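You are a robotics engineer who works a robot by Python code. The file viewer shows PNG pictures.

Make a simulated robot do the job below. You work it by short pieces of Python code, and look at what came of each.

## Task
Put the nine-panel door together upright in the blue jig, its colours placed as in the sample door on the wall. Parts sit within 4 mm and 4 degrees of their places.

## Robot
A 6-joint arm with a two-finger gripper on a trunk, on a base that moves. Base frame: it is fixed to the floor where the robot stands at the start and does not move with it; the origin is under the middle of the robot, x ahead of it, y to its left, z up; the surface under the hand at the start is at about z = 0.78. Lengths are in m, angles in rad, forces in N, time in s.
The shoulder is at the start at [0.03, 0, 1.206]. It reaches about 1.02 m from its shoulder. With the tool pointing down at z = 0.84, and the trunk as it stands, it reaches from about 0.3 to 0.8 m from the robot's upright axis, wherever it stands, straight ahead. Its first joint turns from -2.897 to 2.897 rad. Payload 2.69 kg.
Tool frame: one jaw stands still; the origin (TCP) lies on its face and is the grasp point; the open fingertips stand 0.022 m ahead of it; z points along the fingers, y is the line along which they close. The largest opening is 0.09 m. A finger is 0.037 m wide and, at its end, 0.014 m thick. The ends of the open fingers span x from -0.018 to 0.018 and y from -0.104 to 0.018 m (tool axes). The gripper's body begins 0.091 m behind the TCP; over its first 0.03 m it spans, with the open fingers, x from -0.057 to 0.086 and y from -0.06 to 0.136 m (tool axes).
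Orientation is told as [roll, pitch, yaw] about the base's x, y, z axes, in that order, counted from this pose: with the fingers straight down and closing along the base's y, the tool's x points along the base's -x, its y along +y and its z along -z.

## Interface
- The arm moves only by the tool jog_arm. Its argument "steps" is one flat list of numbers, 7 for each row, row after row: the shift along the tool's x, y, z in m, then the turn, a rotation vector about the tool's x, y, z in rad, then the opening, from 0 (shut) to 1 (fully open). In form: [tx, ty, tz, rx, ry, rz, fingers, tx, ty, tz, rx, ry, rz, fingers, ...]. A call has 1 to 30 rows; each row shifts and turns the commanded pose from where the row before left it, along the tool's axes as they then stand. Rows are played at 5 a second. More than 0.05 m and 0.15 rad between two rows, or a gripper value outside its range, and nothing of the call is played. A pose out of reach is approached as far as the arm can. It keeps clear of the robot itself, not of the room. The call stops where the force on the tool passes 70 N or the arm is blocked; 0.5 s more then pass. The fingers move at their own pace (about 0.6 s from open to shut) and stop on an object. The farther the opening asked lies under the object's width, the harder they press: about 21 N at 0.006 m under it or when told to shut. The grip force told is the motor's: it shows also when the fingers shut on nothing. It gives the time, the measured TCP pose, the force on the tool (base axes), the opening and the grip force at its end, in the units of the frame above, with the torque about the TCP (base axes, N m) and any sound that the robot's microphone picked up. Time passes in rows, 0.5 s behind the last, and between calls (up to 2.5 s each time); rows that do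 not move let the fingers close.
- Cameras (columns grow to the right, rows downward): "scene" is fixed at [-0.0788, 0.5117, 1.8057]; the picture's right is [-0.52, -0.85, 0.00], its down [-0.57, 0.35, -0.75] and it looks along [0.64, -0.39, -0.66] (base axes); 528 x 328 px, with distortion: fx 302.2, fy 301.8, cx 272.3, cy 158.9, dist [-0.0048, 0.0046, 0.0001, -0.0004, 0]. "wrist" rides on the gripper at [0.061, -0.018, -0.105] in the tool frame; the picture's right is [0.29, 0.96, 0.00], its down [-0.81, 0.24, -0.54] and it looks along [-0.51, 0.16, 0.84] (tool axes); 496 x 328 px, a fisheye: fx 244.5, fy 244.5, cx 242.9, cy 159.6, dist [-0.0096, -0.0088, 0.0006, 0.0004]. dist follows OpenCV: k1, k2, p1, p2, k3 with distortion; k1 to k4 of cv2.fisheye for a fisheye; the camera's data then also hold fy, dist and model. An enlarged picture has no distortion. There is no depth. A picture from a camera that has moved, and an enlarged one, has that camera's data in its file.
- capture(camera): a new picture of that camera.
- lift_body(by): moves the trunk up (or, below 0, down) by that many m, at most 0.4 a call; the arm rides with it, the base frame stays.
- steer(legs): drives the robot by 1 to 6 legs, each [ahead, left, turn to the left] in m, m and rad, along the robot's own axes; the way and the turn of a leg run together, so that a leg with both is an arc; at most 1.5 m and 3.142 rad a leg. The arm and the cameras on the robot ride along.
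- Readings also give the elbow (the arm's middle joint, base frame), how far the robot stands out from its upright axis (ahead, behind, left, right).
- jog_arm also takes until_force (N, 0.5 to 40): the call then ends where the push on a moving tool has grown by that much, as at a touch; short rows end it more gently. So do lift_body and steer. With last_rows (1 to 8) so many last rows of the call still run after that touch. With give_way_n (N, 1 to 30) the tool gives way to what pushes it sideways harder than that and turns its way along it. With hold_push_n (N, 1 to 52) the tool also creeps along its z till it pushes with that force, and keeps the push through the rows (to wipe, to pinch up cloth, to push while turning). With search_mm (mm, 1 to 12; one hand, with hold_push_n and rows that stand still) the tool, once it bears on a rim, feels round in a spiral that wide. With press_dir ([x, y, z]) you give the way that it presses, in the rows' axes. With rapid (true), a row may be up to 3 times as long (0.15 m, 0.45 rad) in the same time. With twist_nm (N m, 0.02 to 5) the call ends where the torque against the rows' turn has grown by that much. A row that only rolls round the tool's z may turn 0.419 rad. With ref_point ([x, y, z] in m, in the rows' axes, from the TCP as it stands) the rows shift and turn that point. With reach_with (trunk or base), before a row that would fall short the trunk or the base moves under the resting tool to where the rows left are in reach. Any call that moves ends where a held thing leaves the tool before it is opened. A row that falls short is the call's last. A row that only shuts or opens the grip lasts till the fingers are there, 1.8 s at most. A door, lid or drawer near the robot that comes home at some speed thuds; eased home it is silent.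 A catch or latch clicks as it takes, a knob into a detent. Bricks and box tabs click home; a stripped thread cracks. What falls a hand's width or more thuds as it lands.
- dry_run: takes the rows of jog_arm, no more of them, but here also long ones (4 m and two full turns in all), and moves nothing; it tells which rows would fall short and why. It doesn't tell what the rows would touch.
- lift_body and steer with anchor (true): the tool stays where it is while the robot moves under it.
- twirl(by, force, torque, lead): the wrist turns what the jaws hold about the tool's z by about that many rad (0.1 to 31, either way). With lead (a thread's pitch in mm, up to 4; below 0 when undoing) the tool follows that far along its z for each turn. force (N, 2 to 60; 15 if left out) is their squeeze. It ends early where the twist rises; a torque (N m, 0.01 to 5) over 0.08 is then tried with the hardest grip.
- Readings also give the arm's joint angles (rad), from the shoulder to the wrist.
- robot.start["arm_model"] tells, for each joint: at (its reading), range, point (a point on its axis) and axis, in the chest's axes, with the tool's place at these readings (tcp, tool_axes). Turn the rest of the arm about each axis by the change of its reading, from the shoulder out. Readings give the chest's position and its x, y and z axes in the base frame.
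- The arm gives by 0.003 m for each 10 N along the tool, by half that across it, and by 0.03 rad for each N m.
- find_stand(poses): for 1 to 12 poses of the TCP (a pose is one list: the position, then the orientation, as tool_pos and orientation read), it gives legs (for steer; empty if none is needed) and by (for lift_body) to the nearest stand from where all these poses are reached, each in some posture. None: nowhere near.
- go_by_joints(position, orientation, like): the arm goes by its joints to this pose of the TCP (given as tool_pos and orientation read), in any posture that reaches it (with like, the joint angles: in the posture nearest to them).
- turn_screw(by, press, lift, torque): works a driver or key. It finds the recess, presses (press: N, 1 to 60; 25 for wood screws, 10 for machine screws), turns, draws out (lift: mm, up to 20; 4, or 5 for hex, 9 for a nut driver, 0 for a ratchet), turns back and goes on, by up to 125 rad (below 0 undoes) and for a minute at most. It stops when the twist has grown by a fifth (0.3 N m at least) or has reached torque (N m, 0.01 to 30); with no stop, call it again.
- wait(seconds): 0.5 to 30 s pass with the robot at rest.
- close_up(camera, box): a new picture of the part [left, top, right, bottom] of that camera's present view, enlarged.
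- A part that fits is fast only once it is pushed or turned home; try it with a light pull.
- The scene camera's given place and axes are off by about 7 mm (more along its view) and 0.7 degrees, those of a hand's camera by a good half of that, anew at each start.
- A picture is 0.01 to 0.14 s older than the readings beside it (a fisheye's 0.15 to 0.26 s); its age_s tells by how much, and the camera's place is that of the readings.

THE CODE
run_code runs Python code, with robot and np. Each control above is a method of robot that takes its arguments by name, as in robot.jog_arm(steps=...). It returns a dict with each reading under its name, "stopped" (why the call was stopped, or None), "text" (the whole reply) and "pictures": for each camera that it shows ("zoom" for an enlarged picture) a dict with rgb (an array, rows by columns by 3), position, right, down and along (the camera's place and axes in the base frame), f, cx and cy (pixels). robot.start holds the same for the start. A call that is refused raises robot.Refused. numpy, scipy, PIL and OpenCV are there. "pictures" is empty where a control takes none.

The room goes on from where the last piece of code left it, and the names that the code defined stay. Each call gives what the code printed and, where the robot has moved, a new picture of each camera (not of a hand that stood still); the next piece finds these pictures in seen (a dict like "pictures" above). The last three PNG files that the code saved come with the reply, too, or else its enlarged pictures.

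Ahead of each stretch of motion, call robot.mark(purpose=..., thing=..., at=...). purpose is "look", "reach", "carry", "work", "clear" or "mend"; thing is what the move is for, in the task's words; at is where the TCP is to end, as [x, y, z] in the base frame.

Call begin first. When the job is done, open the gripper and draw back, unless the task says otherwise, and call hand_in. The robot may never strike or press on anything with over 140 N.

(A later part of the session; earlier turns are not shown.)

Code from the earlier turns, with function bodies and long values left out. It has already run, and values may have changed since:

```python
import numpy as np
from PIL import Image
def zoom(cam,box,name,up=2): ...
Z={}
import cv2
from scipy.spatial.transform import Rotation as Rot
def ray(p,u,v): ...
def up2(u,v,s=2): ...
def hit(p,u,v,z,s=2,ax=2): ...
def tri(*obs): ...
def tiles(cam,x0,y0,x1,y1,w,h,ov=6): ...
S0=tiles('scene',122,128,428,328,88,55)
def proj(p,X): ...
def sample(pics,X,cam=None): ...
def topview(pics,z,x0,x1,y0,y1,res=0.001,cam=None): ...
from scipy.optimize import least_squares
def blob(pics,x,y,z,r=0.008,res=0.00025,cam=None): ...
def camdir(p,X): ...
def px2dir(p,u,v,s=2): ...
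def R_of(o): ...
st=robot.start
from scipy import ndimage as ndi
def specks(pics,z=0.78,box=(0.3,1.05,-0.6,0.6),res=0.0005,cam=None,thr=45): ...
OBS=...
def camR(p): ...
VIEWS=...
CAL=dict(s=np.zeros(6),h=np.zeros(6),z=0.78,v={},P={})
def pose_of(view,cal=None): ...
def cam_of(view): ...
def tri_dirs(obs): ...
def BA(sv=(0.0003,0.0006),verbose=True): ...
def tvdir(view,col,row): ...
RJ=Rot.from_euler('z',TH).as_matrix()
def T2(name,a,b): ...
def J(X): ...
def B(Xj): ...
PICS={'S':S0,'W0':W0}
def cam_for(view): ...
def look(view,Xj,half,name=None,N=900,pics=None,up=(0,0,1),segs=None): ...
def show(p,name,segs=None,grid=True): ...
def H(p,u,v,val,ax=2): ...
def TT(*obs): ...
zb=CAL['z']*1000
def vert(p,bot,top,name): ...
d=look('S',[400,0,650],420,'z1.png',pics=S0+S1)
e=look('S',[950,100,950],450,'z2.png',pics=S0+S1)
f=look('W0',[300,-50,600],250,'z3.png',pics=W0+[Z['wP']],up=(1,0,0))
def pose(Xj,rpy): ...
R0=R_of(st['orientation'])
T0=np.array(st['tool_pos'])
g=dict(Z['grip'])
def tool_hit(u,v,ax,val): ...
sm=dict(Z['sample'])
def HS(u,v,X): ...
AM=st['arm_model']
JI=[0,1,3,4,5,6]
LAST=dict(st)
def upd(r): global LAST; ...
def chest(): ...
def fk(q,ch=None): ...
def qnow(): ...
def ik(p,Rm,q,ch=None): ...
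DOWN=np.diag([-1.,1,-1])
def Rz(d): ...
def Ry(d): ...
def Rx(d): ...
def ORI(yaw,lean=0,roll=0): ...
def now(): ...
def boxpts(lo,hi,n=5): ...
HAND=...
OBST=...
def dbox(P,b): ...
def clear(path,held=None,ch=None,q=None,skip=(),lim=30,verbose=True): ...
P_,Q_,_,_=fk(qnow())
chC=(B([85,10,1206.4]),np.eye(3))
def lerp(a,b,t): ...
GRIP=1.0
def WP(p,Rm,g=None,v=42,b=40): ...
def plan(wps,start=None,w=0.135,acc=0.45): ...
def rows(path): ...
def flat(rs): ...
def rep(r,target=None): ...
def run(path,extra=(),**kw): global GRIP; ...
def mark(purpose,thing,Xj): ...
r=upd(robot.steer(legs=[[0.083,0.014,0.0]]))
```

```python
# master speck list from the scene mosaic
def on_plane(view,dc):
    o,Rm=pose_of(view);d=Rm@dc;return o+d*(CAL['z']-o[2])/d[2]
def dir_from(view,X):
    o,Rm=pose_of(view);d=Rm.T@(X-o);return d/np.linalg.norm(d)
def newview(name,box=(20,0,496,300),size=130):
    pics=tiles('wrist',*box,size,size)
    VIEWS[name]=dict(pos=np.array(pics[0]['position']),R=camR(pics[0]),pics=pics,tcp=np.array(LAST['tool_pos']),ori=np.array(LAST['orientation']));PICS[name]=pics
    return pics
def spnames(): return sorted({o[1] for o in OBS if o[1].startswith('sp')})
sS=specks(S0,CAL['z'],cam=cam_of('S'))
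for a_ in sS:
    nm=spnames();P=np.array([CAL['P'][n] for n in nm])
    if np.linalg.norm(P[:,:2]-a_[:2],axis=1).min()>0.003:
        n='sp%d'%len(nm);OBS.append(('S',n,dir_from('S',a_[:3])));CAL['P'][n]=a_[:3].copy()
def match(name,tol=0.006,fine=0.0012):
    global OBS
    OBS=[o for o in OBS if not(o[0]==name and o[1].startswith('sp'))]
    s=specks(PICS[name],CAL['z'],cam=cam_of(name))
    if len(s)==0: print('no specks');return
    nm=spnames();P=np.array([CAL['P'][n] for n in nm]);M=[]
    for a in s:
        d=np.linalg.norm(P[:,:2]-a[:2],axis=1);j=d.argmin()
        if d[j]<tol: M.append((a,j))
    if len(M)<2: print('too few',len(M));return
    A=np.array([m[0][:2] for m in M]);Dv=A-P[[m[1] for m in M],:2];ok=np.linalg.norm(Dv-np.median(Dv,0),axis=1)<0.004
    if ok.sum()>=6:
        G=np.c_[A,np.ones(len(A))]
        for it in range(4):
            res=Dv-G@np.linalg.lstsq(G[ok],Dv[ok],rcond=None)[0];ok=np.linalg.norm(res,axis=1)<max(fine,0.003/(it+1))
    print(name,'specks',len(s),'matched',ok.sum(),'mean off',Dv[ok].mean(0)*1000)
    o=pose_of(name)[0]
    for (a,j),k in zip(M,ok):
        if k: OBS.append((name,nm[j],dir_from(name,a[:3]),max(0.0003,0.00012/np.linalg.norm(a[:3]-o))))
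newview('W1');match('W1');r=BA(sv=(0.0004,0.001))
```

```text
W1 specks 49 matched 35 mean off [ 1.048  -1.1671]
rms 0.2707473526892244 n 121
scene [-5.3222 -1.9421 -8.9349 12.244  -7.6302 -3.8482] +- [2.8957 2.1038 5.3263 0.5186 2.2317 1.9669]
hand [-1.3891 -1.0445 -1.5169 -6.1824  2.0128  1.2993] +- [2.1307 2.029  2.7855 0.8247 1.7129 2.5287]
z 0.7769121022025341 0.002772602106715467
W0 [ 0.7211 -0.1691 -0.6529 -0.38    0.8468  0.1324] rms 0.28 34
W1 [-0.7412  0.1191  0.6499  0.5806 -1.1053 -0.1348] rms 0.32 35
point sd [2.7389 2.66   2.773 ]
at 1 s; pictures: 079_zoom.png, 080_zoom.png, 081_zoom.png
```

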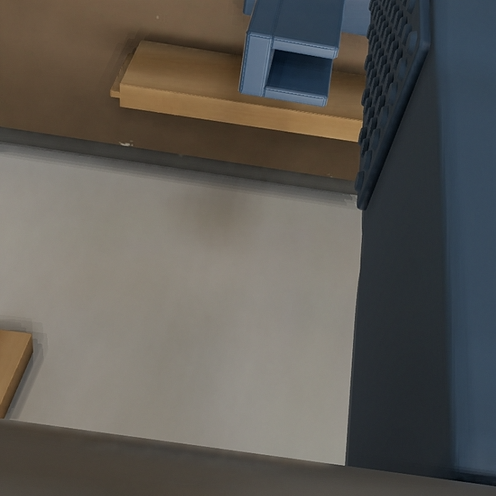

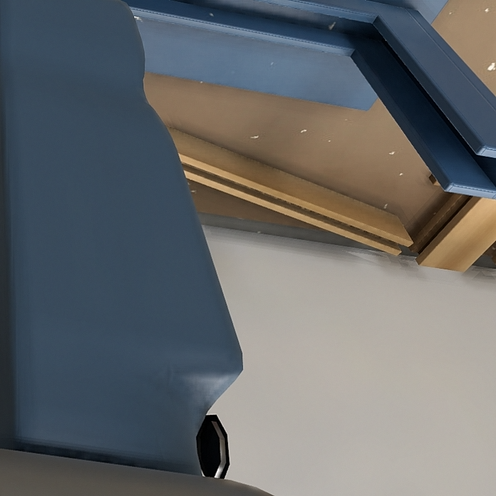

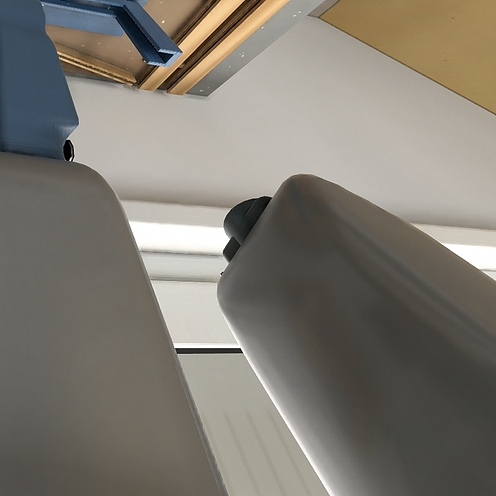

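```python
r=BA(sv=(0.0007,0.0015))
w=dict(PICS['W1'][-1]);w.update(cam_of('W1'));sm.update(cam_of('S'))
def line2(pa,uva,pb,uvb):
    o1,d1=ray(pa,*uva);o2,d2=ray(pb,*uvb);o1,o2=J(o1)[[0,2]],J(o2)[[0,2]];d1,d2=(RJ.T@d1)[[0,2]],(RJ.T@d2)[[0,2]]
    t=np.linalg.solve(np.c_[d1,-d2],o2-o1);return o1+d1*t[0]
print('sill top front',line2(w,(175,224),sm,up2(170,556)),'bottom front',line2(w,(175,204),sm,up2(170,592)))
a=look('S',[865,-175,800],150)
zb=CAL['z']*1000
Rg=ORI(90,-20,0)
for roll in (4,-4): print(roll,ORI(90,-20,roll)[:,2])
gp=np.array([853,-136,815.]);Rg=ORI(90,-20,4)
path=plan([WP([740,-130,1000],ORI(60,-10,2),g=0.5,b=100),WP(gp-Rg[:,2]*70+[-5,0,0],Rg,g=0.42)])
print(len(path));clear(path,lim=50);print(robot.dry_run(steps=flat(rows(path+plan([WP(gp,Rg)],start=path[-1][:2])[1:])))['text'])
```

```text
rms 0.2569297011419356 n 121
scene [-3.8909 -1.8404 -3.34   12.2322 -8.0124 -4.1272] +- [2.9862 2.1241 5.8913 0.5186 2.3782 2.0974]
hand [-0.7578 -1.0413 -1.0204 -6.0371  2.23    0.9217] +- [2.1464 2.0407 2.8025 1.1168 1.9227 2.7201]
z 0.7786753162403687 0.002891291259749494
W0 [ 1.0017 -0.2067 -0.6654 -0.195   0.8746  0.1697] rms 0.25 34
W1 [-1.0745  0.1117  0.6418  0.6404 -1.4411 -0.1257] rms 0.3 35
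point sd [2.8182 2.8062 2.8917]
sill top front [ 950.9099 1066.4903] bottom front [ 941.4317 1044.0878]
4 [-0.0698 -0.3412 -0.9374]
-4 [ 0.0698 -0.3412 -0.9374]
16
ikerr 0.0000 qmin [-0.02  0.46  0.66 -0.38  0.77 -1.44] qmax [ 0.34  1.39  1.91 -0.    1.18 -0.34] dq 0.17 {('body', 'sill'): (-2, 14), ('neck', 'sill'): (16, 15), ('wrist', 'sill'): (7, 15), ('fore', 'sill'): (10, 15), ('body', 'wall'): (42, 15), ('cam', 'sill'): (26, 15)}
every row is in reach
at 1 s; pictures: scene, wrist
```

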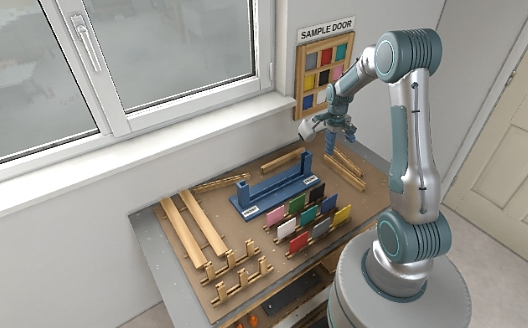

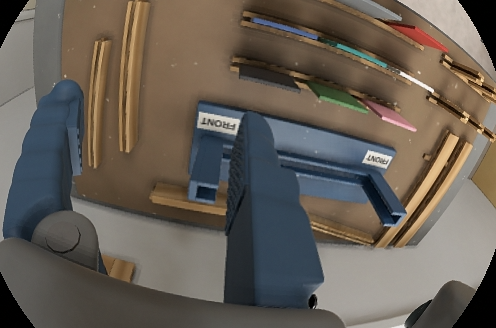

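```python
OBST['sill']=((938,-300,1038),(1000,1500,1075))
Rg=ORI(90,-20,-3)
path=plan([WP([740,-125,1000],ORI(60,-10,-2),g=0.5,b=100),WP(gp-Rg[:,2]*70+[-5,0,0],Rg,g=0.42)])
clear(path,lim=50)
mark('reach','top rail',gp)
r=run(path);CMD=path[-1][:2]
```

```text
ikerr 0.0000 qmin [-0.01  0.46  0.98 -0.45  0.77 -1.36] qmax [ 0.34  1.24  1.91 -0.    0.91 -0.34] dq 0.11 {('body', 'sill'): (16, 15)}
t=6.2 p=[ 843.4 -110.   884. ] F=[ 0.7 -1.  -0.3] T=[ 0.01 -0.02  0.  ] open=37.7 grip=0.1 q=[-0.02  1.22  1.02 -0.46  0.88 -1.34] err=[-1.   2.1  3.3] rot=[-0.11 -0.14  0.12]
  > joints allow a turn about the tool's z of: [4.363, -1.571]
at 6 s; pictures: scene, wrist
```

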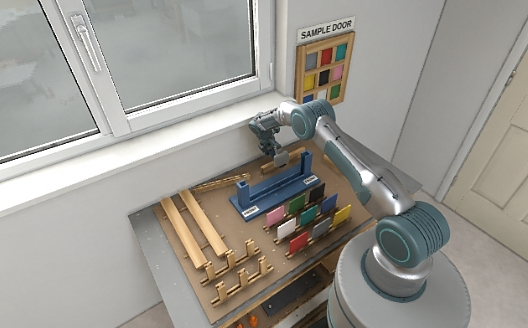

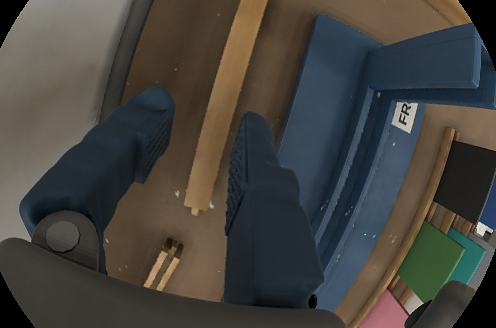

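```python
print(LAST['text'])
newview('W2');match('W2');r=BA(sv=(0.001,0.0015))
def stiles_(name,Xj,half):
    c=cam_of('S');u,v,_=proj(dict(c,f=302.2,cx=272.3,cy=158.9),B(Xj));h=max(28,half/1000*302/np.linalg.norm(B(Xj)-c['position'])*1.25)
    l,t,r_,b_=max(0,int(u-max(h,44))),max(0,int(v-h)),min(528,int(u+max(h,44))),min(328,int(v+h))
    PICS[name]=tiles('scene',l,t,r_,b_,min(88,r_-l),min(55,b_-t));return PICS[name]
stiles_('S2',[830,-110,930],170)
a=look('S',[830,-110,930],170,'z1.png',pics=PICS['S2'])
b=look('W2',[860,-130,830],110,'z2.png',up=(0,-1,0))
Image.fromarray(topview(PICS['W2'],CAL['z'],0.65,1.05,-0.35,0.15,0.0005,cam=cam_of('W2'))).save('z3.png')
```

```text
time: 6.2
tool_pos: [0.8488, -0.0542, 0.884]
orientation: [-0.055, 0.351, 1.638]
wrist_force: [0.8, -0.9, -0.3]
wrist_torque: [0.01, -0.02, 0.0]
opening: 0.0377
grip_force: 0.1
joint angles: [-0.019, 1.215, 0.0, 1.018, -0.457, 0.881, -1.339]
elbow: [0.5062, 0.0192, 1.3111]
joints allow a turn about the tool's z of: [4.363, -1.571]
trunk travel left (down, up): [-0.275, 0.265]
robot x, y, heading: [0.0787, 0.0122, 0.002]
stands out: [0.825, 0.27, 0.27, 0.27]
chest position: [0.089, 0.013, 1.2066]
chest axes: [[1.0, -0.0001, -0.0043], [0.0001, 1.0, 0.0], [0.0043, 0.0, 1.0]]
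too few 1
rms 0.2547906519407706 n 121
scene [-3.3359 -1.7939 -1.084  12.2278 -8.1063 -4.1961] +- [3.0199 2.1464 6.0997 0.5187 2.4239 2.1377]
hand [-0.5081 -1.0455 -0.8396 -6.0466  2.3016  0.8396] +- [2.1529 2.0465 2.8185 1.1169 1.9498 2.7652]
z 0.7793825836160233 0.0029425275883917363
W0 [ 1.0707 -0.2339 -0.6844 -0.1727  0.9216  0.18  ] rms 0.24 34
W1 [-1.2288  0.0865  0.6248  0.6202 -1.4887 -0.1239] rms 0.3 35
point sd [2.8699 2.8825 2.9429]
at 6 s; pictures: z1.png, z2.png, z3.png
```

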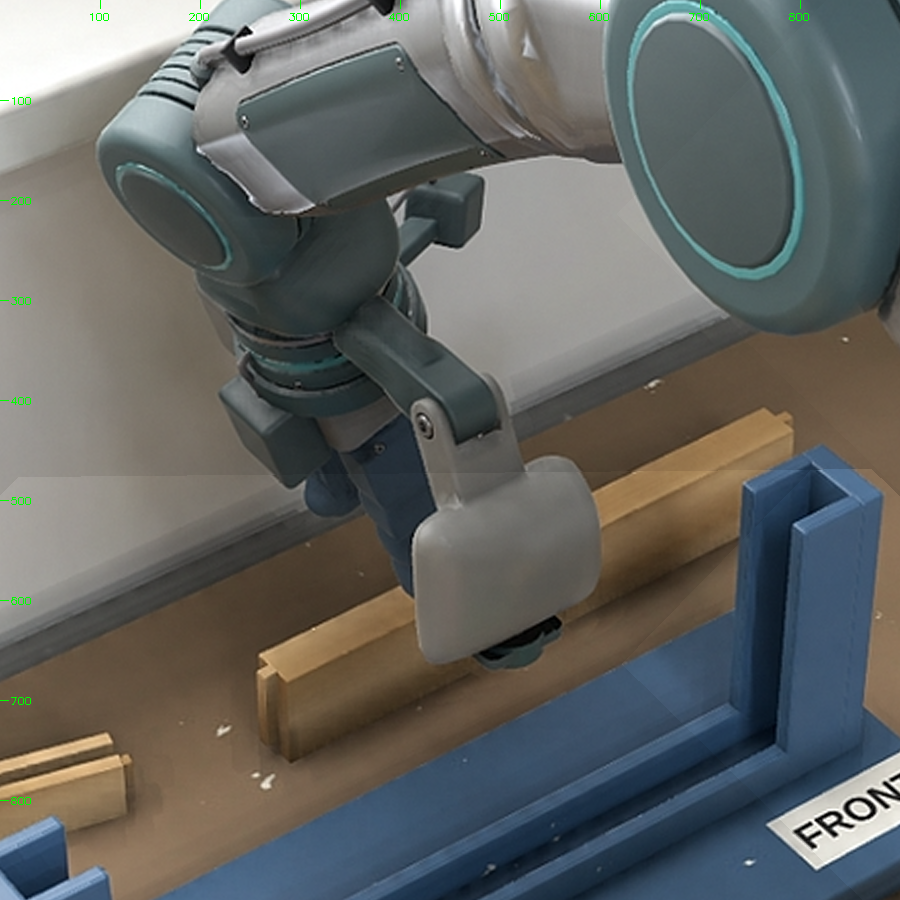

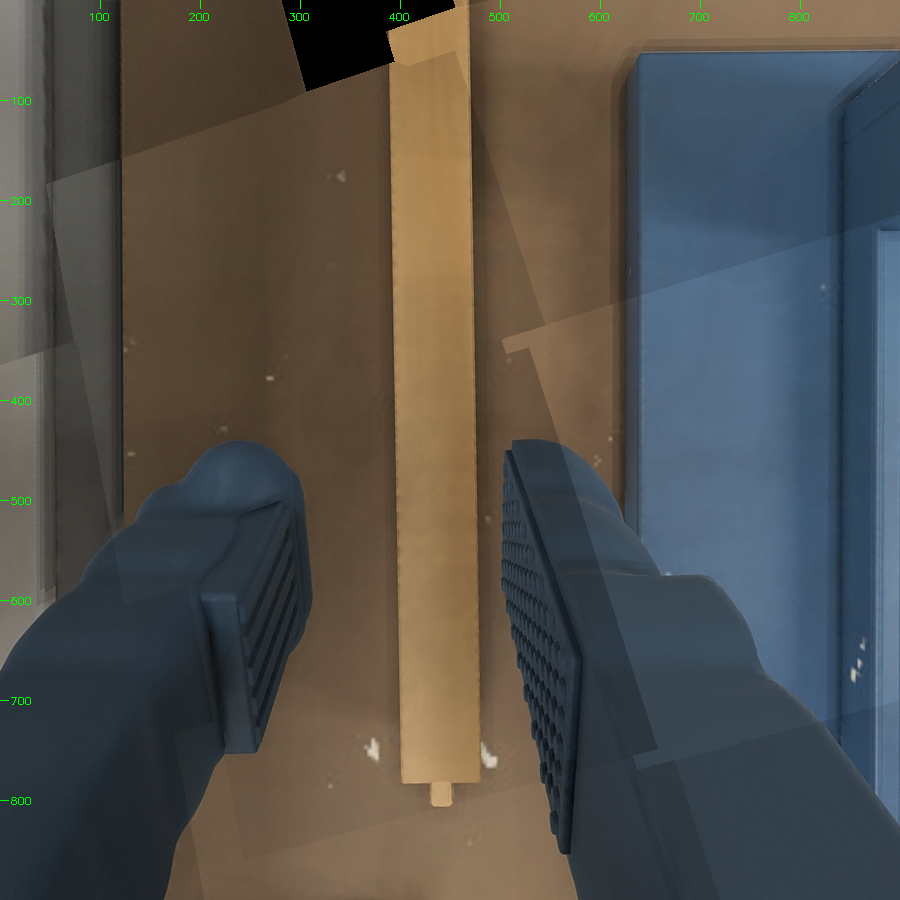

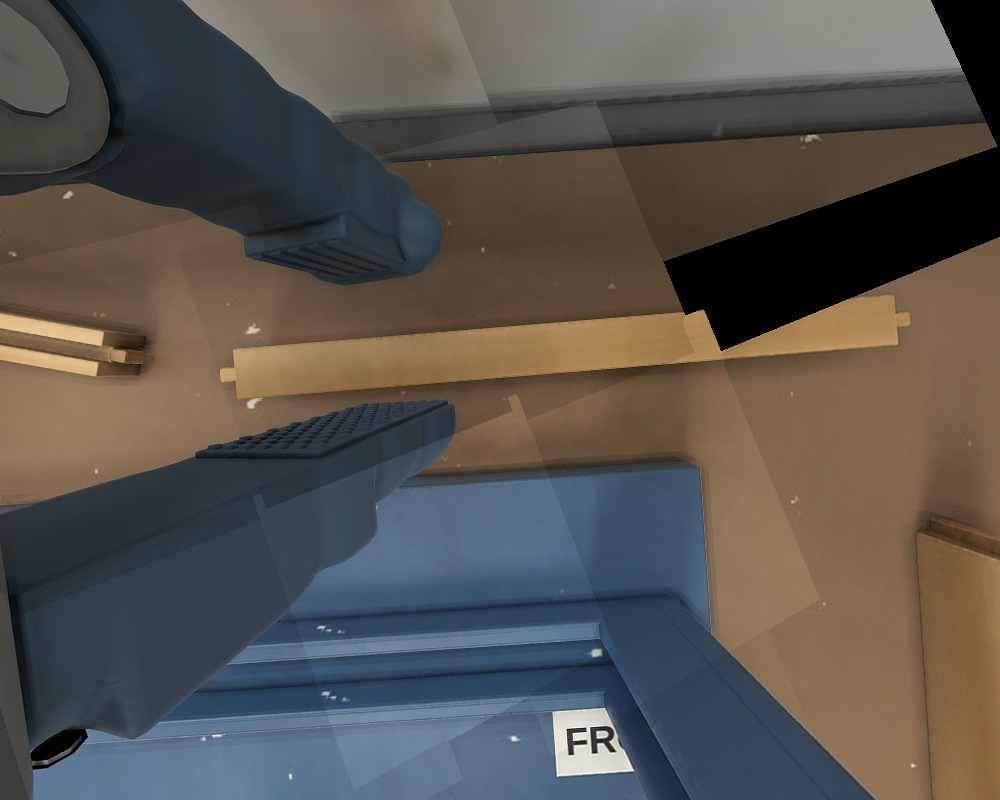

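```python
def patch(view,X,r,res=0.00025,pics=None):
    im=topview(pics or PICS[view],X[2],X[0]-r,X[0]+r-1e-9,X[1]-r,X[1]+r-1e-9,res,cam_of(view)).astype(np.float32)
    return im
def white(im):
    g=im.min(2);bg=np.median(g);return np.clip(g-bg,0,None)/max(bg,20),(im.sum(2)==0).mean()
TPL={}
def tpl(n):
    X=CAL['P'][n].copy()
    ob=[o for o in OBS if o[1]==n and o[0]=='S'];o_,Rm=pose_of('S');d=Rm@ob[0][2];X=o_+d*(X[2]-o_[2])/d[2]
    if n not in TPL: TPL[n]=white(patch('S',X,0.005,pics=S0))[0]
    return TPL[n]
def match(name,tol=0.008,thr=0.72,names=None,pics=None,add=True):
    global OBS
    OBS=[o for o in OBS if not(o[0]==name and o[1][:2] in('sp','jp'))]
    M=[];o=pose_of(name)[0]
    for n in names or [n for n in CAL['P'] if n[:2] in('sp','jp')]:
        X=CAL['P'][n]
        if np.linalg.norm(X-o)>0.75: continue
        im=patch(name,X,0.005+tol,pics=pics);g,blk=white(im)
        if blk>0.05: continue
        g=cv2.GaussianBlur(g,(0,0),max(0.3,2.0-2.5*np.linalg.norm(X-o)))
        c=cv2.matchTemplate(g,tpl(n),cv2.TM_CCOEFF_NORMED);i,j=np.unravel_index(c.argmax(),c.shape)
        if c[i,j]<thr or min(i,j)==0 or i==c.shape[0]-1 or j==c.shape[1]-1: continue
        T=tpl(n);w_=g[i:i+T.shape[0],j:j+T.shape[1]]
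        if w_.max()<0.35*T.max(): continue
        di=0.5*(c[i-1,j]-c[i+1,j])/(c[i-1,j]-2*c[i,j]+c[i+1,j]);dj=0.5*(c[i,j-1]-c[i,j+1])/(c[i,j-1]-2*c[i,j]+c[i,j+1])
        M.append((n,X+[tol-(i+di)*0.00025,tol-(j+dj)*0.00025,0],c[i,j]))
    if len(M)<3: print('too few',len(M));return []
    A=np.array([m[1][:2] for m in M]);Dv=A-np.array([CAL['P'][m[0]][:2] for m in M])
    cnt=(np.linalg.norm(Dv[:,None]-Dv[None],axis=2)<0.002).sum(1);ok=np.linalg.norm(Dv-Dv[cnt.argmax()],axis=1)<0.003
    if ok.sum()>=6:
        G=np.c_[A,np.ones(len(A))]
        for it in range(4):
            res=Dv-G@np.linalg.lstsq(G[ok],Dv[ok],rcond=None)[0];ok=np.linalg.norm(res,axis=1)<max(0.001,0.003/(it+1))
    print(name,'cand',len(M),'matched',ok.sum(),'mean off',(Dv[ok].mean(0)*1000).round(2))
    new=[(name,n,dir_from(name,X),max(0.0003,0.00012/np.linalg.norm(X-o))) for (n,X,c),k in zip(M,ok) if k]
    if add: OBS+=new
    return new
# more landmarks: faint specks on the board, and specks on the jig's base
def addspecks(z,pref,box,thr,blue=False):
    res=0.0005;im=topview(S0,z,*box,res,cam_of('S')).astype(np.float32);g=im.min(2)
    d=cv2.GaussianBlur(g-cv2.medianBlur(g.astype(np.uint8),41),(0,0),1.0);mx=ndi.maximum_filter(d,21);k=0
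    for i,j in zip(*np.where((d==mx)&(d>thr))):
        if min(i,j)<16 or i>g.shape[0]-17 or j>g.shape[1]-17: continue
        ring=np.concatenate([im[i-12,j-12:j+12],im[i+12,j-12:j+12],im[i-12:i+12,j-12],im[i-12:i+12,j+12]]);c=np.median(ring,0)
        if np.percentile(np.abs(ring-c).max(1),90)>10: continue
        if blue!=(c[2]>c[0]+20) or (not blue and not(c[0]<185 and 12<c[0]-c[2]<65)): continue
        X=np.array([box[1]-res*i,box[3]-res*j,z]);P=np.array(list(CAL['P'].values()))
        if np.linalg.norm(P-X,axis=1).min()<0.007: continue
        n=pref+str(len(CAL['P']));CAL['P'][n]=X;OBS.append(('S',n,dir_from('S',X)));k+=1
    print(pref,k)
addspecks(CAL['z'],'sp',(0.3,1.05,-0.6,0.6),22)
for v in ('W0','W1','W2'): match(v)
r=BA(sv=(0.001,0.0015))
def tool_pose(view):
    V=VIEWS[view];e=CAL['v'].get(view,np.zeros(6));Re=Rot.from_rotvec(e[3:]).as_matrix()
    return J(V['pos']+e[:3]+Re@(V['tcp']-V['pos'])),RJ.T@Re@R_of(V['ori'])
def in_tool(p,u,v,val,ax=1):
    tp,tR=tool_pose(p['view']);o,d=ray(p,u,v);o=tR.T@(J(o)-tp);d=tR.T@RJ.T@d;return (o+d*(val-o[ax])/d[ax]).round(1)
def recam(p):
    o,Rm=pose_of(p['view']);dR=Rm@p['Rc'].T;p.update(position=o,right=dR@p['right'],down=dR@p['down'],along=dR@p['along'],Rc=Rm);return p
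recam(b)
print('fixed pad',[in_tool(b,*uv,1.0) for uv in [(507,451),(577,657),(563,852)]])
print('moving pad',[in_tool(b,*uv,-37.7) for uv in [(287,506),(240,597),(258,750),(300,612)]])
print('tool',tool_pose('W2')[0],CMD[0])
zb=CAL['z']*1000
print([H(b,*uv,zb+44) for uv in [(401,783),(480,782),(390,70),(469,70),(431,806),(451,806)]])
```

```text
sp 6
W0 cand 38 matched 37 mean off [0.01 0.  ]
W1 cand 42 matched 42 mean off [-0.01  0.02]
W2 cand 9 matched 4 mean off [-2.96  3.79]
rms 0.29567804476628967 n 141
scene [-0.7702 -1.1698  5.7142 12.2559 -8.7593 -4.528 ] +- [2.5207 1.6076 4.7825 0.4506 2.0856 1.8647]
hand [ 0.6921 -1.9813 -0.5915 -5.9163  2.7796  0.5081] +- [1.2246 1.2554 2.3048 1.0725 1.7301 2.4839]
z 0.7823308315605416 0.0025184476500687177
W0 [ 1.2777  0.0007 -0.1531 -0.1896  0.729   0.3459] rms 0.24 37
W1 [-1.7521  0.2815  1.122   0.5599 -1.8789 -0.0628] rms 0.39 42
W2 [ 0.334  -0.2521 -1.0913 -0.5937 -0.0179 -0.2222] rms 0.08 4
point sd [1.4754 1.5525 2.5189]
fixed pad [array([ 2.8,  1. , 53.3]), array([  3.4,   1. , -26.3]), array([-32.4,   1. , -25.9])]
moving pad [array([ 22. , -37.7, -16.3]), array([ 24.7, -37.7, -43.3]), array([  5.7, -37.7, -43.6]), array([  3.7, -37.7, -14. ])]
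tool [ 843.699  -110.3833  882.8966] [ 844.3365 -112.0914  880.6883]
[array([871.4, -48.6, 826.3]), array([851.8, -48.9, 826.3]), array([ 874. , -225.1,  826.3]), array([ 854.6, -225. ,  826.3]), array([863.9, -42.9, 826.3]), array([859. , -42.9, 826.3])]
at 6 s; pictures: none, as the robot has not moved
```

```python
for v,V in VIEWS.items(): print(v,R_of(V['ori']).T@(V['pos']-V['tcp'])*1000, np.degrees(Rot.from_matrix((R_of(V['ori']).T@V['R'])@(R_of(VIEWS['W0']['ori']).T@VIEWS['W0']['R']).T).as_rotvec()))
match('W2',tol=0.005,thr=0.6);r=BA(sv=(0.001,0.0015))
im=topview(PICS['W2'],CAL['z'],0.65,1.05,-0.35,0.15,0.0005,cam=cam_of('W2'));im2=topview(S0,CAL['z'],0.65,1.05,-0.35,0.15,0.0005,cam=cam_of('S'))
used={o[1] for o in OBS if o[0]=='W2'}
for n,X in CAL['P'].items():
    for I in (im,im2): cv2.circle(I,(int((0.15-X[1])/0.0005),int((1.05-X[0])/0.0005)),12,(0,255,0) if n in used else (255,0,0),1)
Image.fromarray(im).save('z1.png');Image.fromarray(im2).save('z2.png')
```

```text
W0 [  61.1183  -18.106  -105.9991] [0. 0. 0.]
W1 [  60.3338  -16.9934 -106.6167] [ 0.1155 -0.0241  0.0129]
W2 [  61.9353  -19.4509 -107.2944] [ 0.1351  0.1224 -0.0145]
W2 cand 10 matched 10 mean off [ 0.03 -0.46]
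rms 0.33782137299189846 n 147
scene [-1.5864 -1.1521  5.9354 12.2934 -8.3049 -4.4521] +- [2.2801 1.5749 4.644  0.4217 1.9243 1.7079]
hand [ 0.8706 -1.7676 -0.3993 -5.6483  2.0792  0.9183] +- [1.1508 1.2445 2.2837 0.9189 1.3852 2.3512]
z 0.7822098937500531 0.002496816813918588
W0 [ 1.2757  0.0001 -0.1173  0.0199  0.6192  0.7464] rms 0.25 37
W1 [-1.7211  0.2637  1.1533  0.7549 -1.9752  0.3842] rms 0.42 42
W2 [ 0.2764 -0.276  -1.147  -0.7132 -0.7743 -0.949 ] rms 0.54 10
point sd [1.4033 1.4879 2.4973]
at 6 s; pictures: z1.png, z2.png
```

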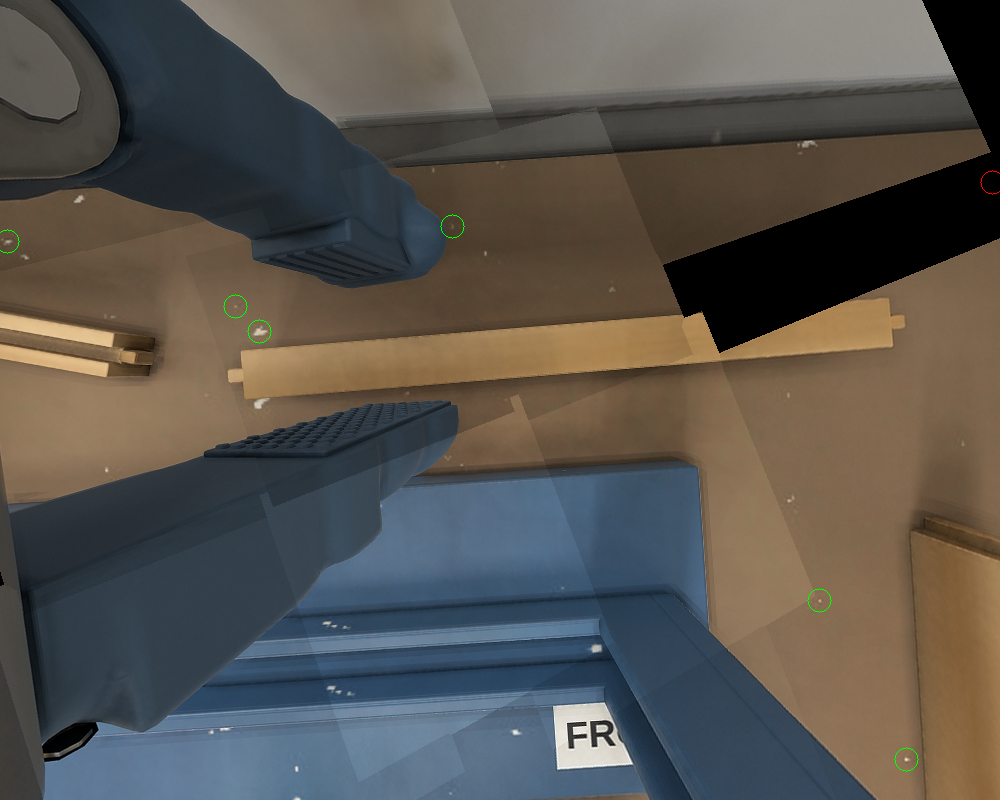

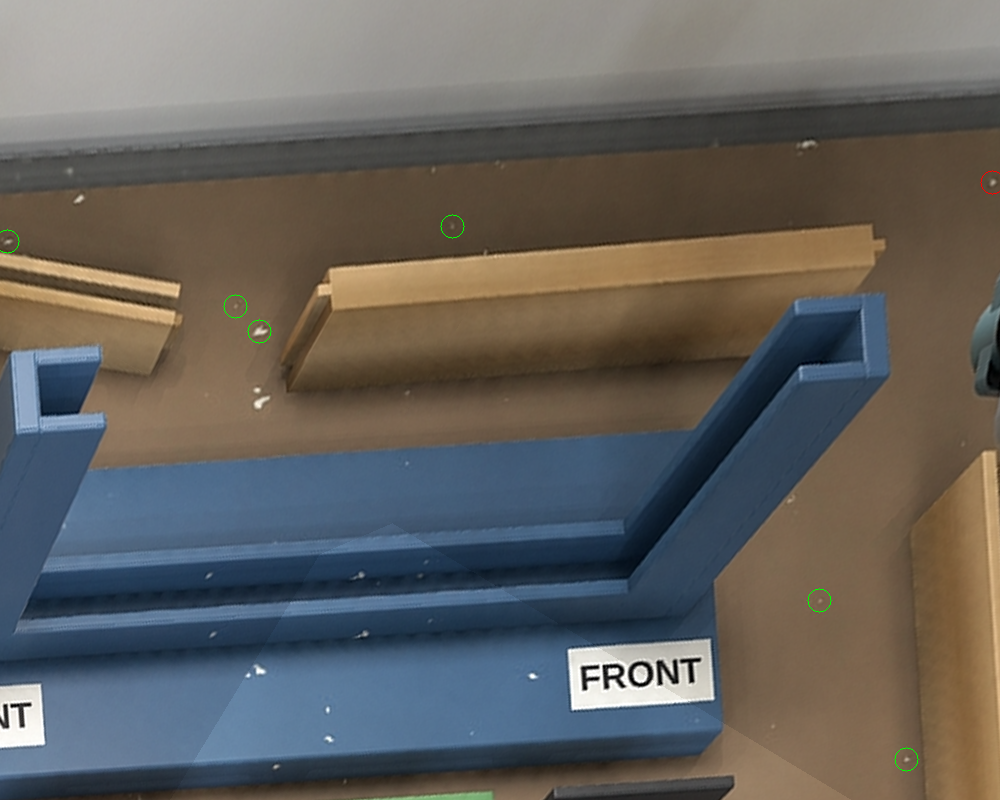

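```python
zb=CAL['z']*1000
a1=look('S',[862,-50,815],30,'z1.png',pics=S0,N=700);b1=look('W2',[862,-50,826],30,'z2.png',up=(0,-1,0),N=700)
c1=look('W2',[880,10,805],30,'z3.png',up=(0,-1,0),N=700)
```

```text
at 6 s; pictures: z1.png, z2.png, z3.png
```

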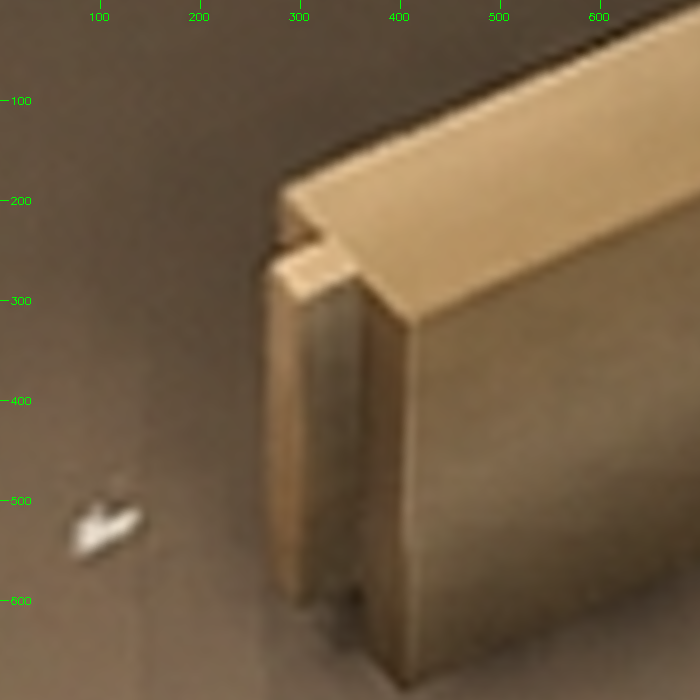

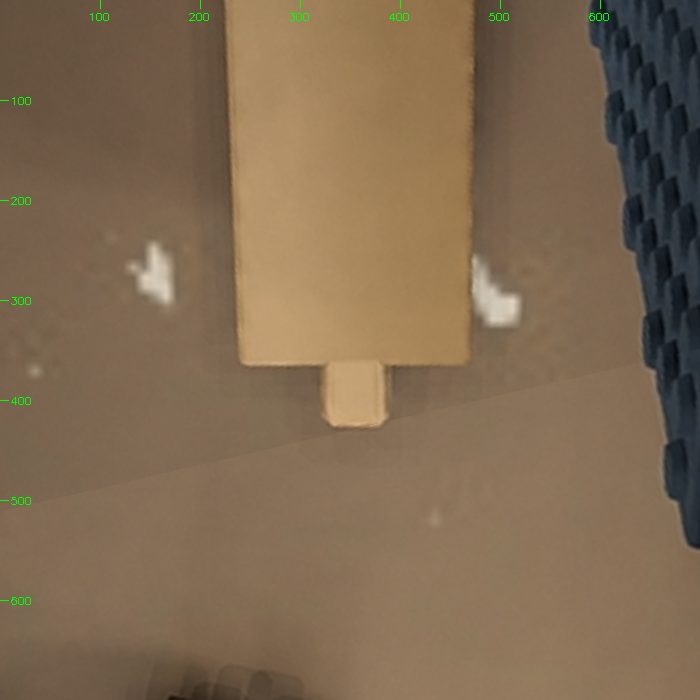

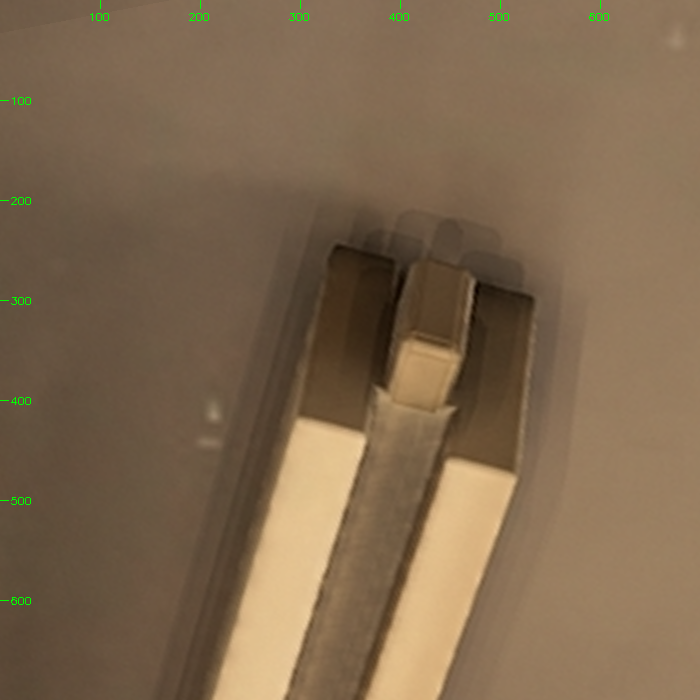

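```python
print('front',TT((a1,412,323),(b1,470,364)),'back',TT((a1,280,190),(b1,240,366)));vert(a1,(408,692),(412,323),'top rail')
zt=zb+44
print('tenon',[H(b1,*uv,zt) for uv in [(322,366),(388,366),(328,427),(384,427)]])
recam(b);print('rail',[H(b,*uv,zt) for uv in [(401,783),(480,782),(390,70),(469,70)]])
P1=vert(c1,(535,295),(517,475),'mid R corner');P2=vert(c1,(334,243),(297,417),'mid L corner');print(np.linalg.norm(P1-P2))
pts=[H(c1,*uv,zb+28) for uv in [(297,417),(365,433),(445,458),(517,475)]];print(pts,[np.linalg.norm(x-y).round(1) for x,y in zip(pts,pts[1:])])
print('tool',tool_pose('W2')[0],np.degrees(Rot.from_matrix(tool_pose('W2')[1]@CMD[1].T).as_rotvec()),CMD[0])
print('fixed pad',[in_tool(b,*uv,-2.0) for uv in [(507,451),(577,657),(563,852)]])
print('moving pad',[in_tool(b,*uv,-37.7) for uv in [(287,506),(240,597),(258,750),(300,612)]])
```

```text
front (array([851.5, -49.4, 826.8]), [0.3, 0.3]) back (array([871.3, -48.8, 826.9]), [0.0, 0.0])
top rail [852.3 -49.9 782.2] h 43.5
tenon [array([864.4, -48.5, 826.2]), array([858.7, -48.6, 826.2]), array([863.9, -42.6, 826.2]), array([859. , -42.7, 826.2])]
rail [array([871.5, -48.5, 826.2]), array([851.8, -48.9, 826.2]), array([ 873.9, -225. ,  826.2]), array([ 854.4, -224.8,  826.2])]
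mid R corner [865.2  18.6 782.2] h 27.5
mid L corner [884.1  14.2 782.2] h 27.3
19.40541161635071
[array([883.9,  13.7, 810.2]), array([878.1,  14.9, 810.2]), array([871.2,  17. , 810.2]), array([865. ,  18.3, 810.2])] [np.float64(5.9), np.float64(7.2), np.float64(6.3)]
tool [ 843.7469 -110.4143  882.8273] [-0.1545 -0.1836  0.068 ] [ 844.3365 -112.0914  880.6883]
fixed pad [array([12. , -2. , 28.5]), array([ 12.7,  -2. , -38.8]), array([-17.7,  -2. , -38.4])]
moving pad [array([ 21.4, -37.7, -15.3]), array([ 24.1, -37.7, -42.6]), array([  4.9, -37.7, -43. ]), array([  3. , -37.7, -13.1])]
at 6 s; pictures: none, as the robot has not moved
```

```python
CUR=tool_pose('W2')
def go(wps,check=False,held=None,extra=(),skip=(),**kw):
    global CUR
    path=plan(wps,start=CUR,**{k:kw.pop(k) for k in ('w','acc') if k in kw})
    if check:
        print('rows',len(path)-1);clear(path,held=held,skip=skip);return path
    r=run(path,extra=extra,**kw);CUR=path[-1][:2];return r
def grip_rows(g,n=3): return [[0,0,0,0,0,0,g]]*n
Rg=ORI(90.85,-20,0);gp=np.array([849.3,-136,815.])
wps=[WP(gp-Rg[:,2]*25+[-3,0,0],Rg,v=25,b=12),WP(gp,Rg,v=12)]
go(wps,check=True)
mark('reach','top rail',gp)
r=go(wps)
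r=upd(robot.jog_arm(steps=flat(grip_rows(0.0,1))));GRIP=0.0;rep(r,CUR)
```

```text
rows 5
ikerr 0.0000 qmin [-0.02  1.23  0.76 -0.46  0.88 -1.42] qmax [ 0.02  1.43  1.   -0.43  0.96 -1.34] dq 0.08 {('body', 'sill'): (15, 1)}
t=7.7 p=[ 849.7 -135.6  817. ] F=[-0.8 -0.5  0. ] T=[ 0.01 -0.01  0.03] open=37.7 grip=0.0 q=[ 0.02  1.41  0.78 -0.42  0.96 -1.42] err=[0.4 0.4 2. ] rot=[ 0.29  0.11 -0.07]
  > joints allow a turn about the tool's z of: [4.363, -1.571]
t=8.4 p=[ 849.9 -136.8  816.5] F=[ 0.7  0.3 -0.8] T=[-0.   -0.04  0.06] open=19.3 grip=21.2 q=[ 0.02  1.42  0.77 -0.42  0.96 -1.42] err=[ 0.6 -0.8  1.5] rot=[ 0.29  0.11 -0.07]
  > mean force: [-0.02, -0.03, -0.04]
  > joints allow a turn about the tool's z of: [4.363, -1.571]
at 8 s; pictures: scene, wrist
```

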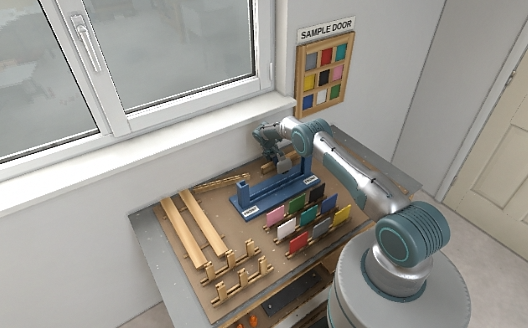

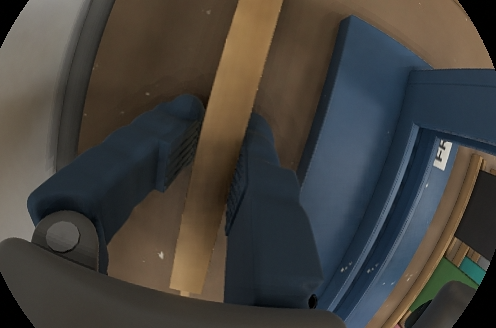

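```python
newview('W3',box=(60,0,440,300),size=140);match('W3',tol=0.006,thr=0.6);r=BA(sv=(0.001,0.0015))
b=look('W3',[860,-130,826],90,'z1.png',up=(0,-1,0))
print('tool',tool_pose('W3')[0],np.degrees(Rot.from_matrix(tool_pose('W3')[1]@CUR[1].T).as_rotvec()),CUR[0])
def held_pts(lo,hi,pose=None,Rb=np.eye(3),c=np.zeros(3)):
    tp,tR=pose or CUR;g=np.stack(np.meshgrid(*[np.linspace(a,b,max(2,int((b-a)/12)+1)) for a,b in zip(lo,hi)]),-1).reshape(-1,3)@Rb.T+c
    return (g-tp)@tR
held=held_pts((853,-318,782.5),(874,-42,826))
Rs=ORI(90,-20,0);sp=np.array([440,-335,815.])
OBST['botrail']=((495,-378,780),(772,-355,827))
wps=[WP([846,-136,850],Rg,b=25),WP([795,-140,985],Rg,b=60),WP([600,-240,995],Rs,b=80),WP(sp+[0,0,110],Rs,b=60),WP(sp+[0,0,12],Rs,v=30)]
path=go(wps,check=True,held=held)
```

```text
W3 cand 4 matched 4 mean off [0.17 1.99]
rms 0.33547341774328926 n 151
scene [-1.7898 -0.7125  4.8917 12.2996 -8.3044 -4.4349] +- [2.2552 1.5461 4.0844 0.4213 1.8787 1.6652]
hand [ 1.3762 -2.0584 -0.7113 -5.4267  2.2509  0.5375] +- [1.0605 1.2065 2.1862 0.8739 1.328  2.3164]
z 0.782075653724143 0.0023934226470382785
W0 [ 1.273   0.0237 -0.1666  0.1502  0.4384  0.322 ] rms 0.24 37
W1 [-1.6872  0.2921  1.1023  0.8876 -2.1619 -0.0433] rms 0.41 42
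W2 [ 0.282   0.6249 -1.4295 -0.4075 -0.7662 -1.4396] rms 0.55 10
W3 [-0.0142 -0.9814  0.3976 -0.6676 -0.0008  1.4457] rms 0.16 4
point sd [1.2468 1.2899 2.3939]
tool [ 849.8159 -137.9179  816.8854] [0.2504 0.1146 0.0092] [ 849.3 -136.   815. ]
rows 19
ikerr 0.0000 qmin [ 0.02  0.63  0.77 -2.06  0.27 -1.42] qmax [ 0.61  1.43  2.2  -0.43  0.96 -0.19] dq 0.28 {('held', 'bench'): (2, 0), ('body', 'sill'): (23, 2), ('held', 'postR'): (26, 6)}
at 8 s; pictures: z1.png
```

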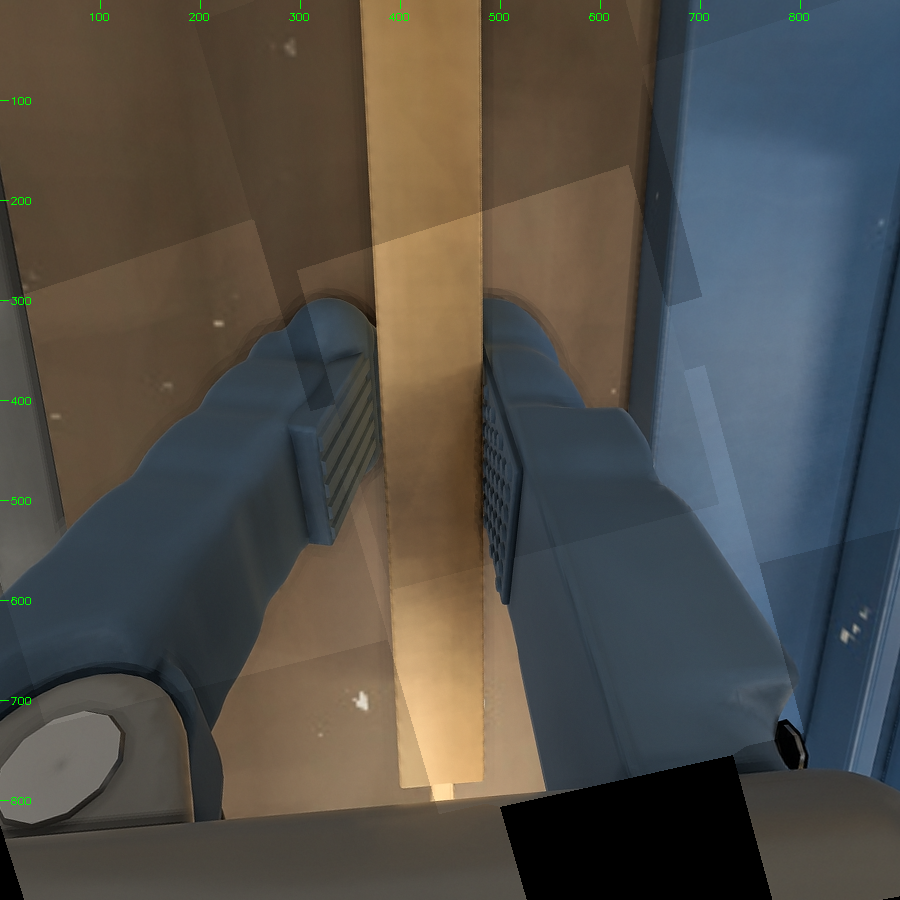

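```python
def sym(p,uv1,uv2):
    tp,tR=tool_pose(p['view']);L=[]
    for uv in (uv1,uv2):
        o,d=ray(p,*uv);L.append((tR.T@(J(o)-tp),tR.T@RJ.T@d))
    def f(x): return np.concatenate([np.cross(np.array([s*x[0],x[1],x[2]])-o,d) for s,(o,d) in zip((1,-1),L)])
    s=least_squares(f,[10,-20,0]);return s.x.round(1),np.abs(s.fun).max().round(2)
print('19mm: pad top',sym(b,(320,430),(333,543)),'pad low',sym(b,(368,352),(381,462)),'fixed top',sym(b,(519,468),(506,603)))
b2=look('W2',[860,-130,830],110,up=(0,-1,0))
print('pivot',[in_tool(b,62,765,x,0) for x in (15,20,25)])
print('rail edges',[H(b,*uv,zb+44.5) for uv in [(481,20),(361,20),(484,781),(401,787)]])
print('rail in tool',[(tool_pose('W3')[1].T@(H(b,*uv,zb+44.5)-tool_pose('W3')[0])).round(1) for uv in [(481,20),(361,20),(484,781),(401,787)]])
sp=np.array([440,-335,815.])
wps=[WP([846,-136,850],Rg,b=25),WP([795,-140,990],Rg,b=60),WP([600,-240,995],Rs,b=80),WP(sp+[0,0,110],Rs,b=60,v=36),WP(sp+[0,0,8],Rs,v=28)]
mark('carry','top rail',sp)
r=go(wps)
```

```text
19mm: pad top (array([ 12.1, -32.6, -28. ]), np.float64(0.16)) pad low (array([ 13.2, -25. ,  -2.2]), np.float64(0.51)) fixed top (array([ 14. ,  -3.5, -42.4]), np.float64(0.08))
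pivot [array([ 15. , -47.2, -79.9]), array([ 20. , -44.2, -82.6]), array([ 25. , -41.3, -85.4])]
rail edges [array([ 854.8, -204. ,  826.7]), array([ 874.6, -203.3,  826.7]), array([851.9, -48.7, 826.7]), array([871.4, -48.8, 826.7])]
rail in tool [array([65.6, -4. , 13.1]), array([ 65.2, -23.8,  12.9]), array([-80.6,  -3.4, -39.4]), array([-80.2, -22.9, -39.3])]
t=13.5 p=[ 440.  -334.8  824.8] F=[-0.4 -0.1 -1.9] T=[0.07 0.02 0.  ] open=19.3 grip=21.0 q=[ 0.61  0.92  2.14 -2.06  0.31 -0.19] err=[-0.   0.2  1.8] rot=[0.06 0.11 0.09]
  > joints allow a turn about the tool's z of: [3.142, -2.793]
at 14 s; pictures: scene, wrist
```

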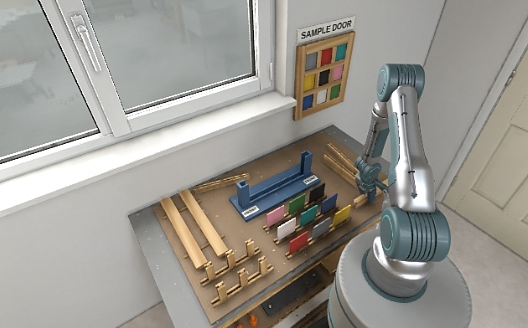

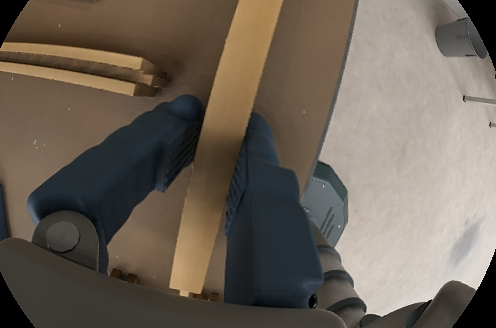

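```python
newview('W4',box=(0,0,380,300),size=140);match('W4',tol=0.006,thr=0.6);r=BA(sv=(0.001,0.0015))
tp,tR=tool_pose('W4');print('tool',tp,np.degrees(Rot.from_matrix(tR@CUR[1].T).as_rotvec()),CUR[0])
def line_rows(dJ,step,g=None):
    d=CUR[1].T@np.array(dJ,float);n=max(1,int(np.ceil(np.linalg.norm(d)/step)))
    return [list(d/n/1000)+[0,0,0,GRIP if g is None else g]]*n
def touch(dJ,step=1.0,force=2.5,pre=None,**kw):
    global CUR
    p0=now()[0];rs=(line_rows(*pre) if pre else [])+line_rows(dJ,step)
    r=upd(robot.jog_arm(steps=flat(rs),until_force=force,**kw))
    if r.get('stopped'):
        u=np.array(dJ,float)/np.linalg.norm(dJ);CUR=(CUR[0]+u*((now()[0]-p0)@u),CUR[1])
    else: CUR=(CUR[0]+dJ+(np.array(pre[0]) if pre else 0),CUR[1])
    rep(r,CUR);return r
r=touch([0,0,-9],1.2,2.5,pre=([0,0,-4],4))
```

```text
W4 cand 9 matched 9 mean off [-1.52  3.52]
rms 0.34074694725526394 n 160
scene [-4.6111 -0.5468  6.2997 12.2743 -5.7534 -2.0747] +- [1.8072 1.5345 3.0617 0.4208 1.4199 1.2328]
hand [ 2.5681 -2.6375 -0.8678 -5.4199  0.5466  3.8649] +- [0.8193 1.1219 2.1249 0.7836 1.0598 1.7701]
z 0.7823710285550604 0.0023527693267287185
W0 [ 1.3385  0.1855 -0.2672 -0.1153  0.2934  0.5368] rms 0.24 37
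W1 [-1.6968  0.1559  1.0041  0.6123 -2.3266  0.1519] rms 0.43 42
W2 [ 0.117   1.1083 -1.4993 -0.4533  0.0742 -1.4439] rms 0.57 10
W3 [-0.3859 -0.5242  0.4042 -0.6276  0.2085  1.4174] rms 0.16 4
W4 [ 0.3763 -1.1091  0.2704 -0.3503 -0.8092 -0.9384] rms 0.31 9
point sd [1.0094 1.001  2.3533]
tool [ 440.3978 -335.9956  825.0468] [0.0379 0.0628 0.0349] [ 440. -335.  823.]
t=15.2 p=[ 440.2 -335.5  816. ] F=[ 0.3  0.6 -1.5] T=[ 0.12 -0.01 -0.04] open=19.3 grip=21.0 q=[ 0.61  0.94  2.13 -2.09  0.31 -0.16] err=[ 0.2 -0.5  1.8] rot=[0.18 0.11 0.09]
  STOPPED: stopped in row 6: the force on the tool changed by as much as was asked; the commanded pose now lies on the row's line, as far along as the tool got
  > joints allow a turn about the tool's z of: [3.142, -2.793]
  > stopped in row 6: the force on the tool changed by as much as was asked; the commanded pose now lies on the row's line, as far along as the tool got
at 15 s; pictures: scene, wrist, 122_zoom.png, 123_zoom.png, 124_zoom.png
```

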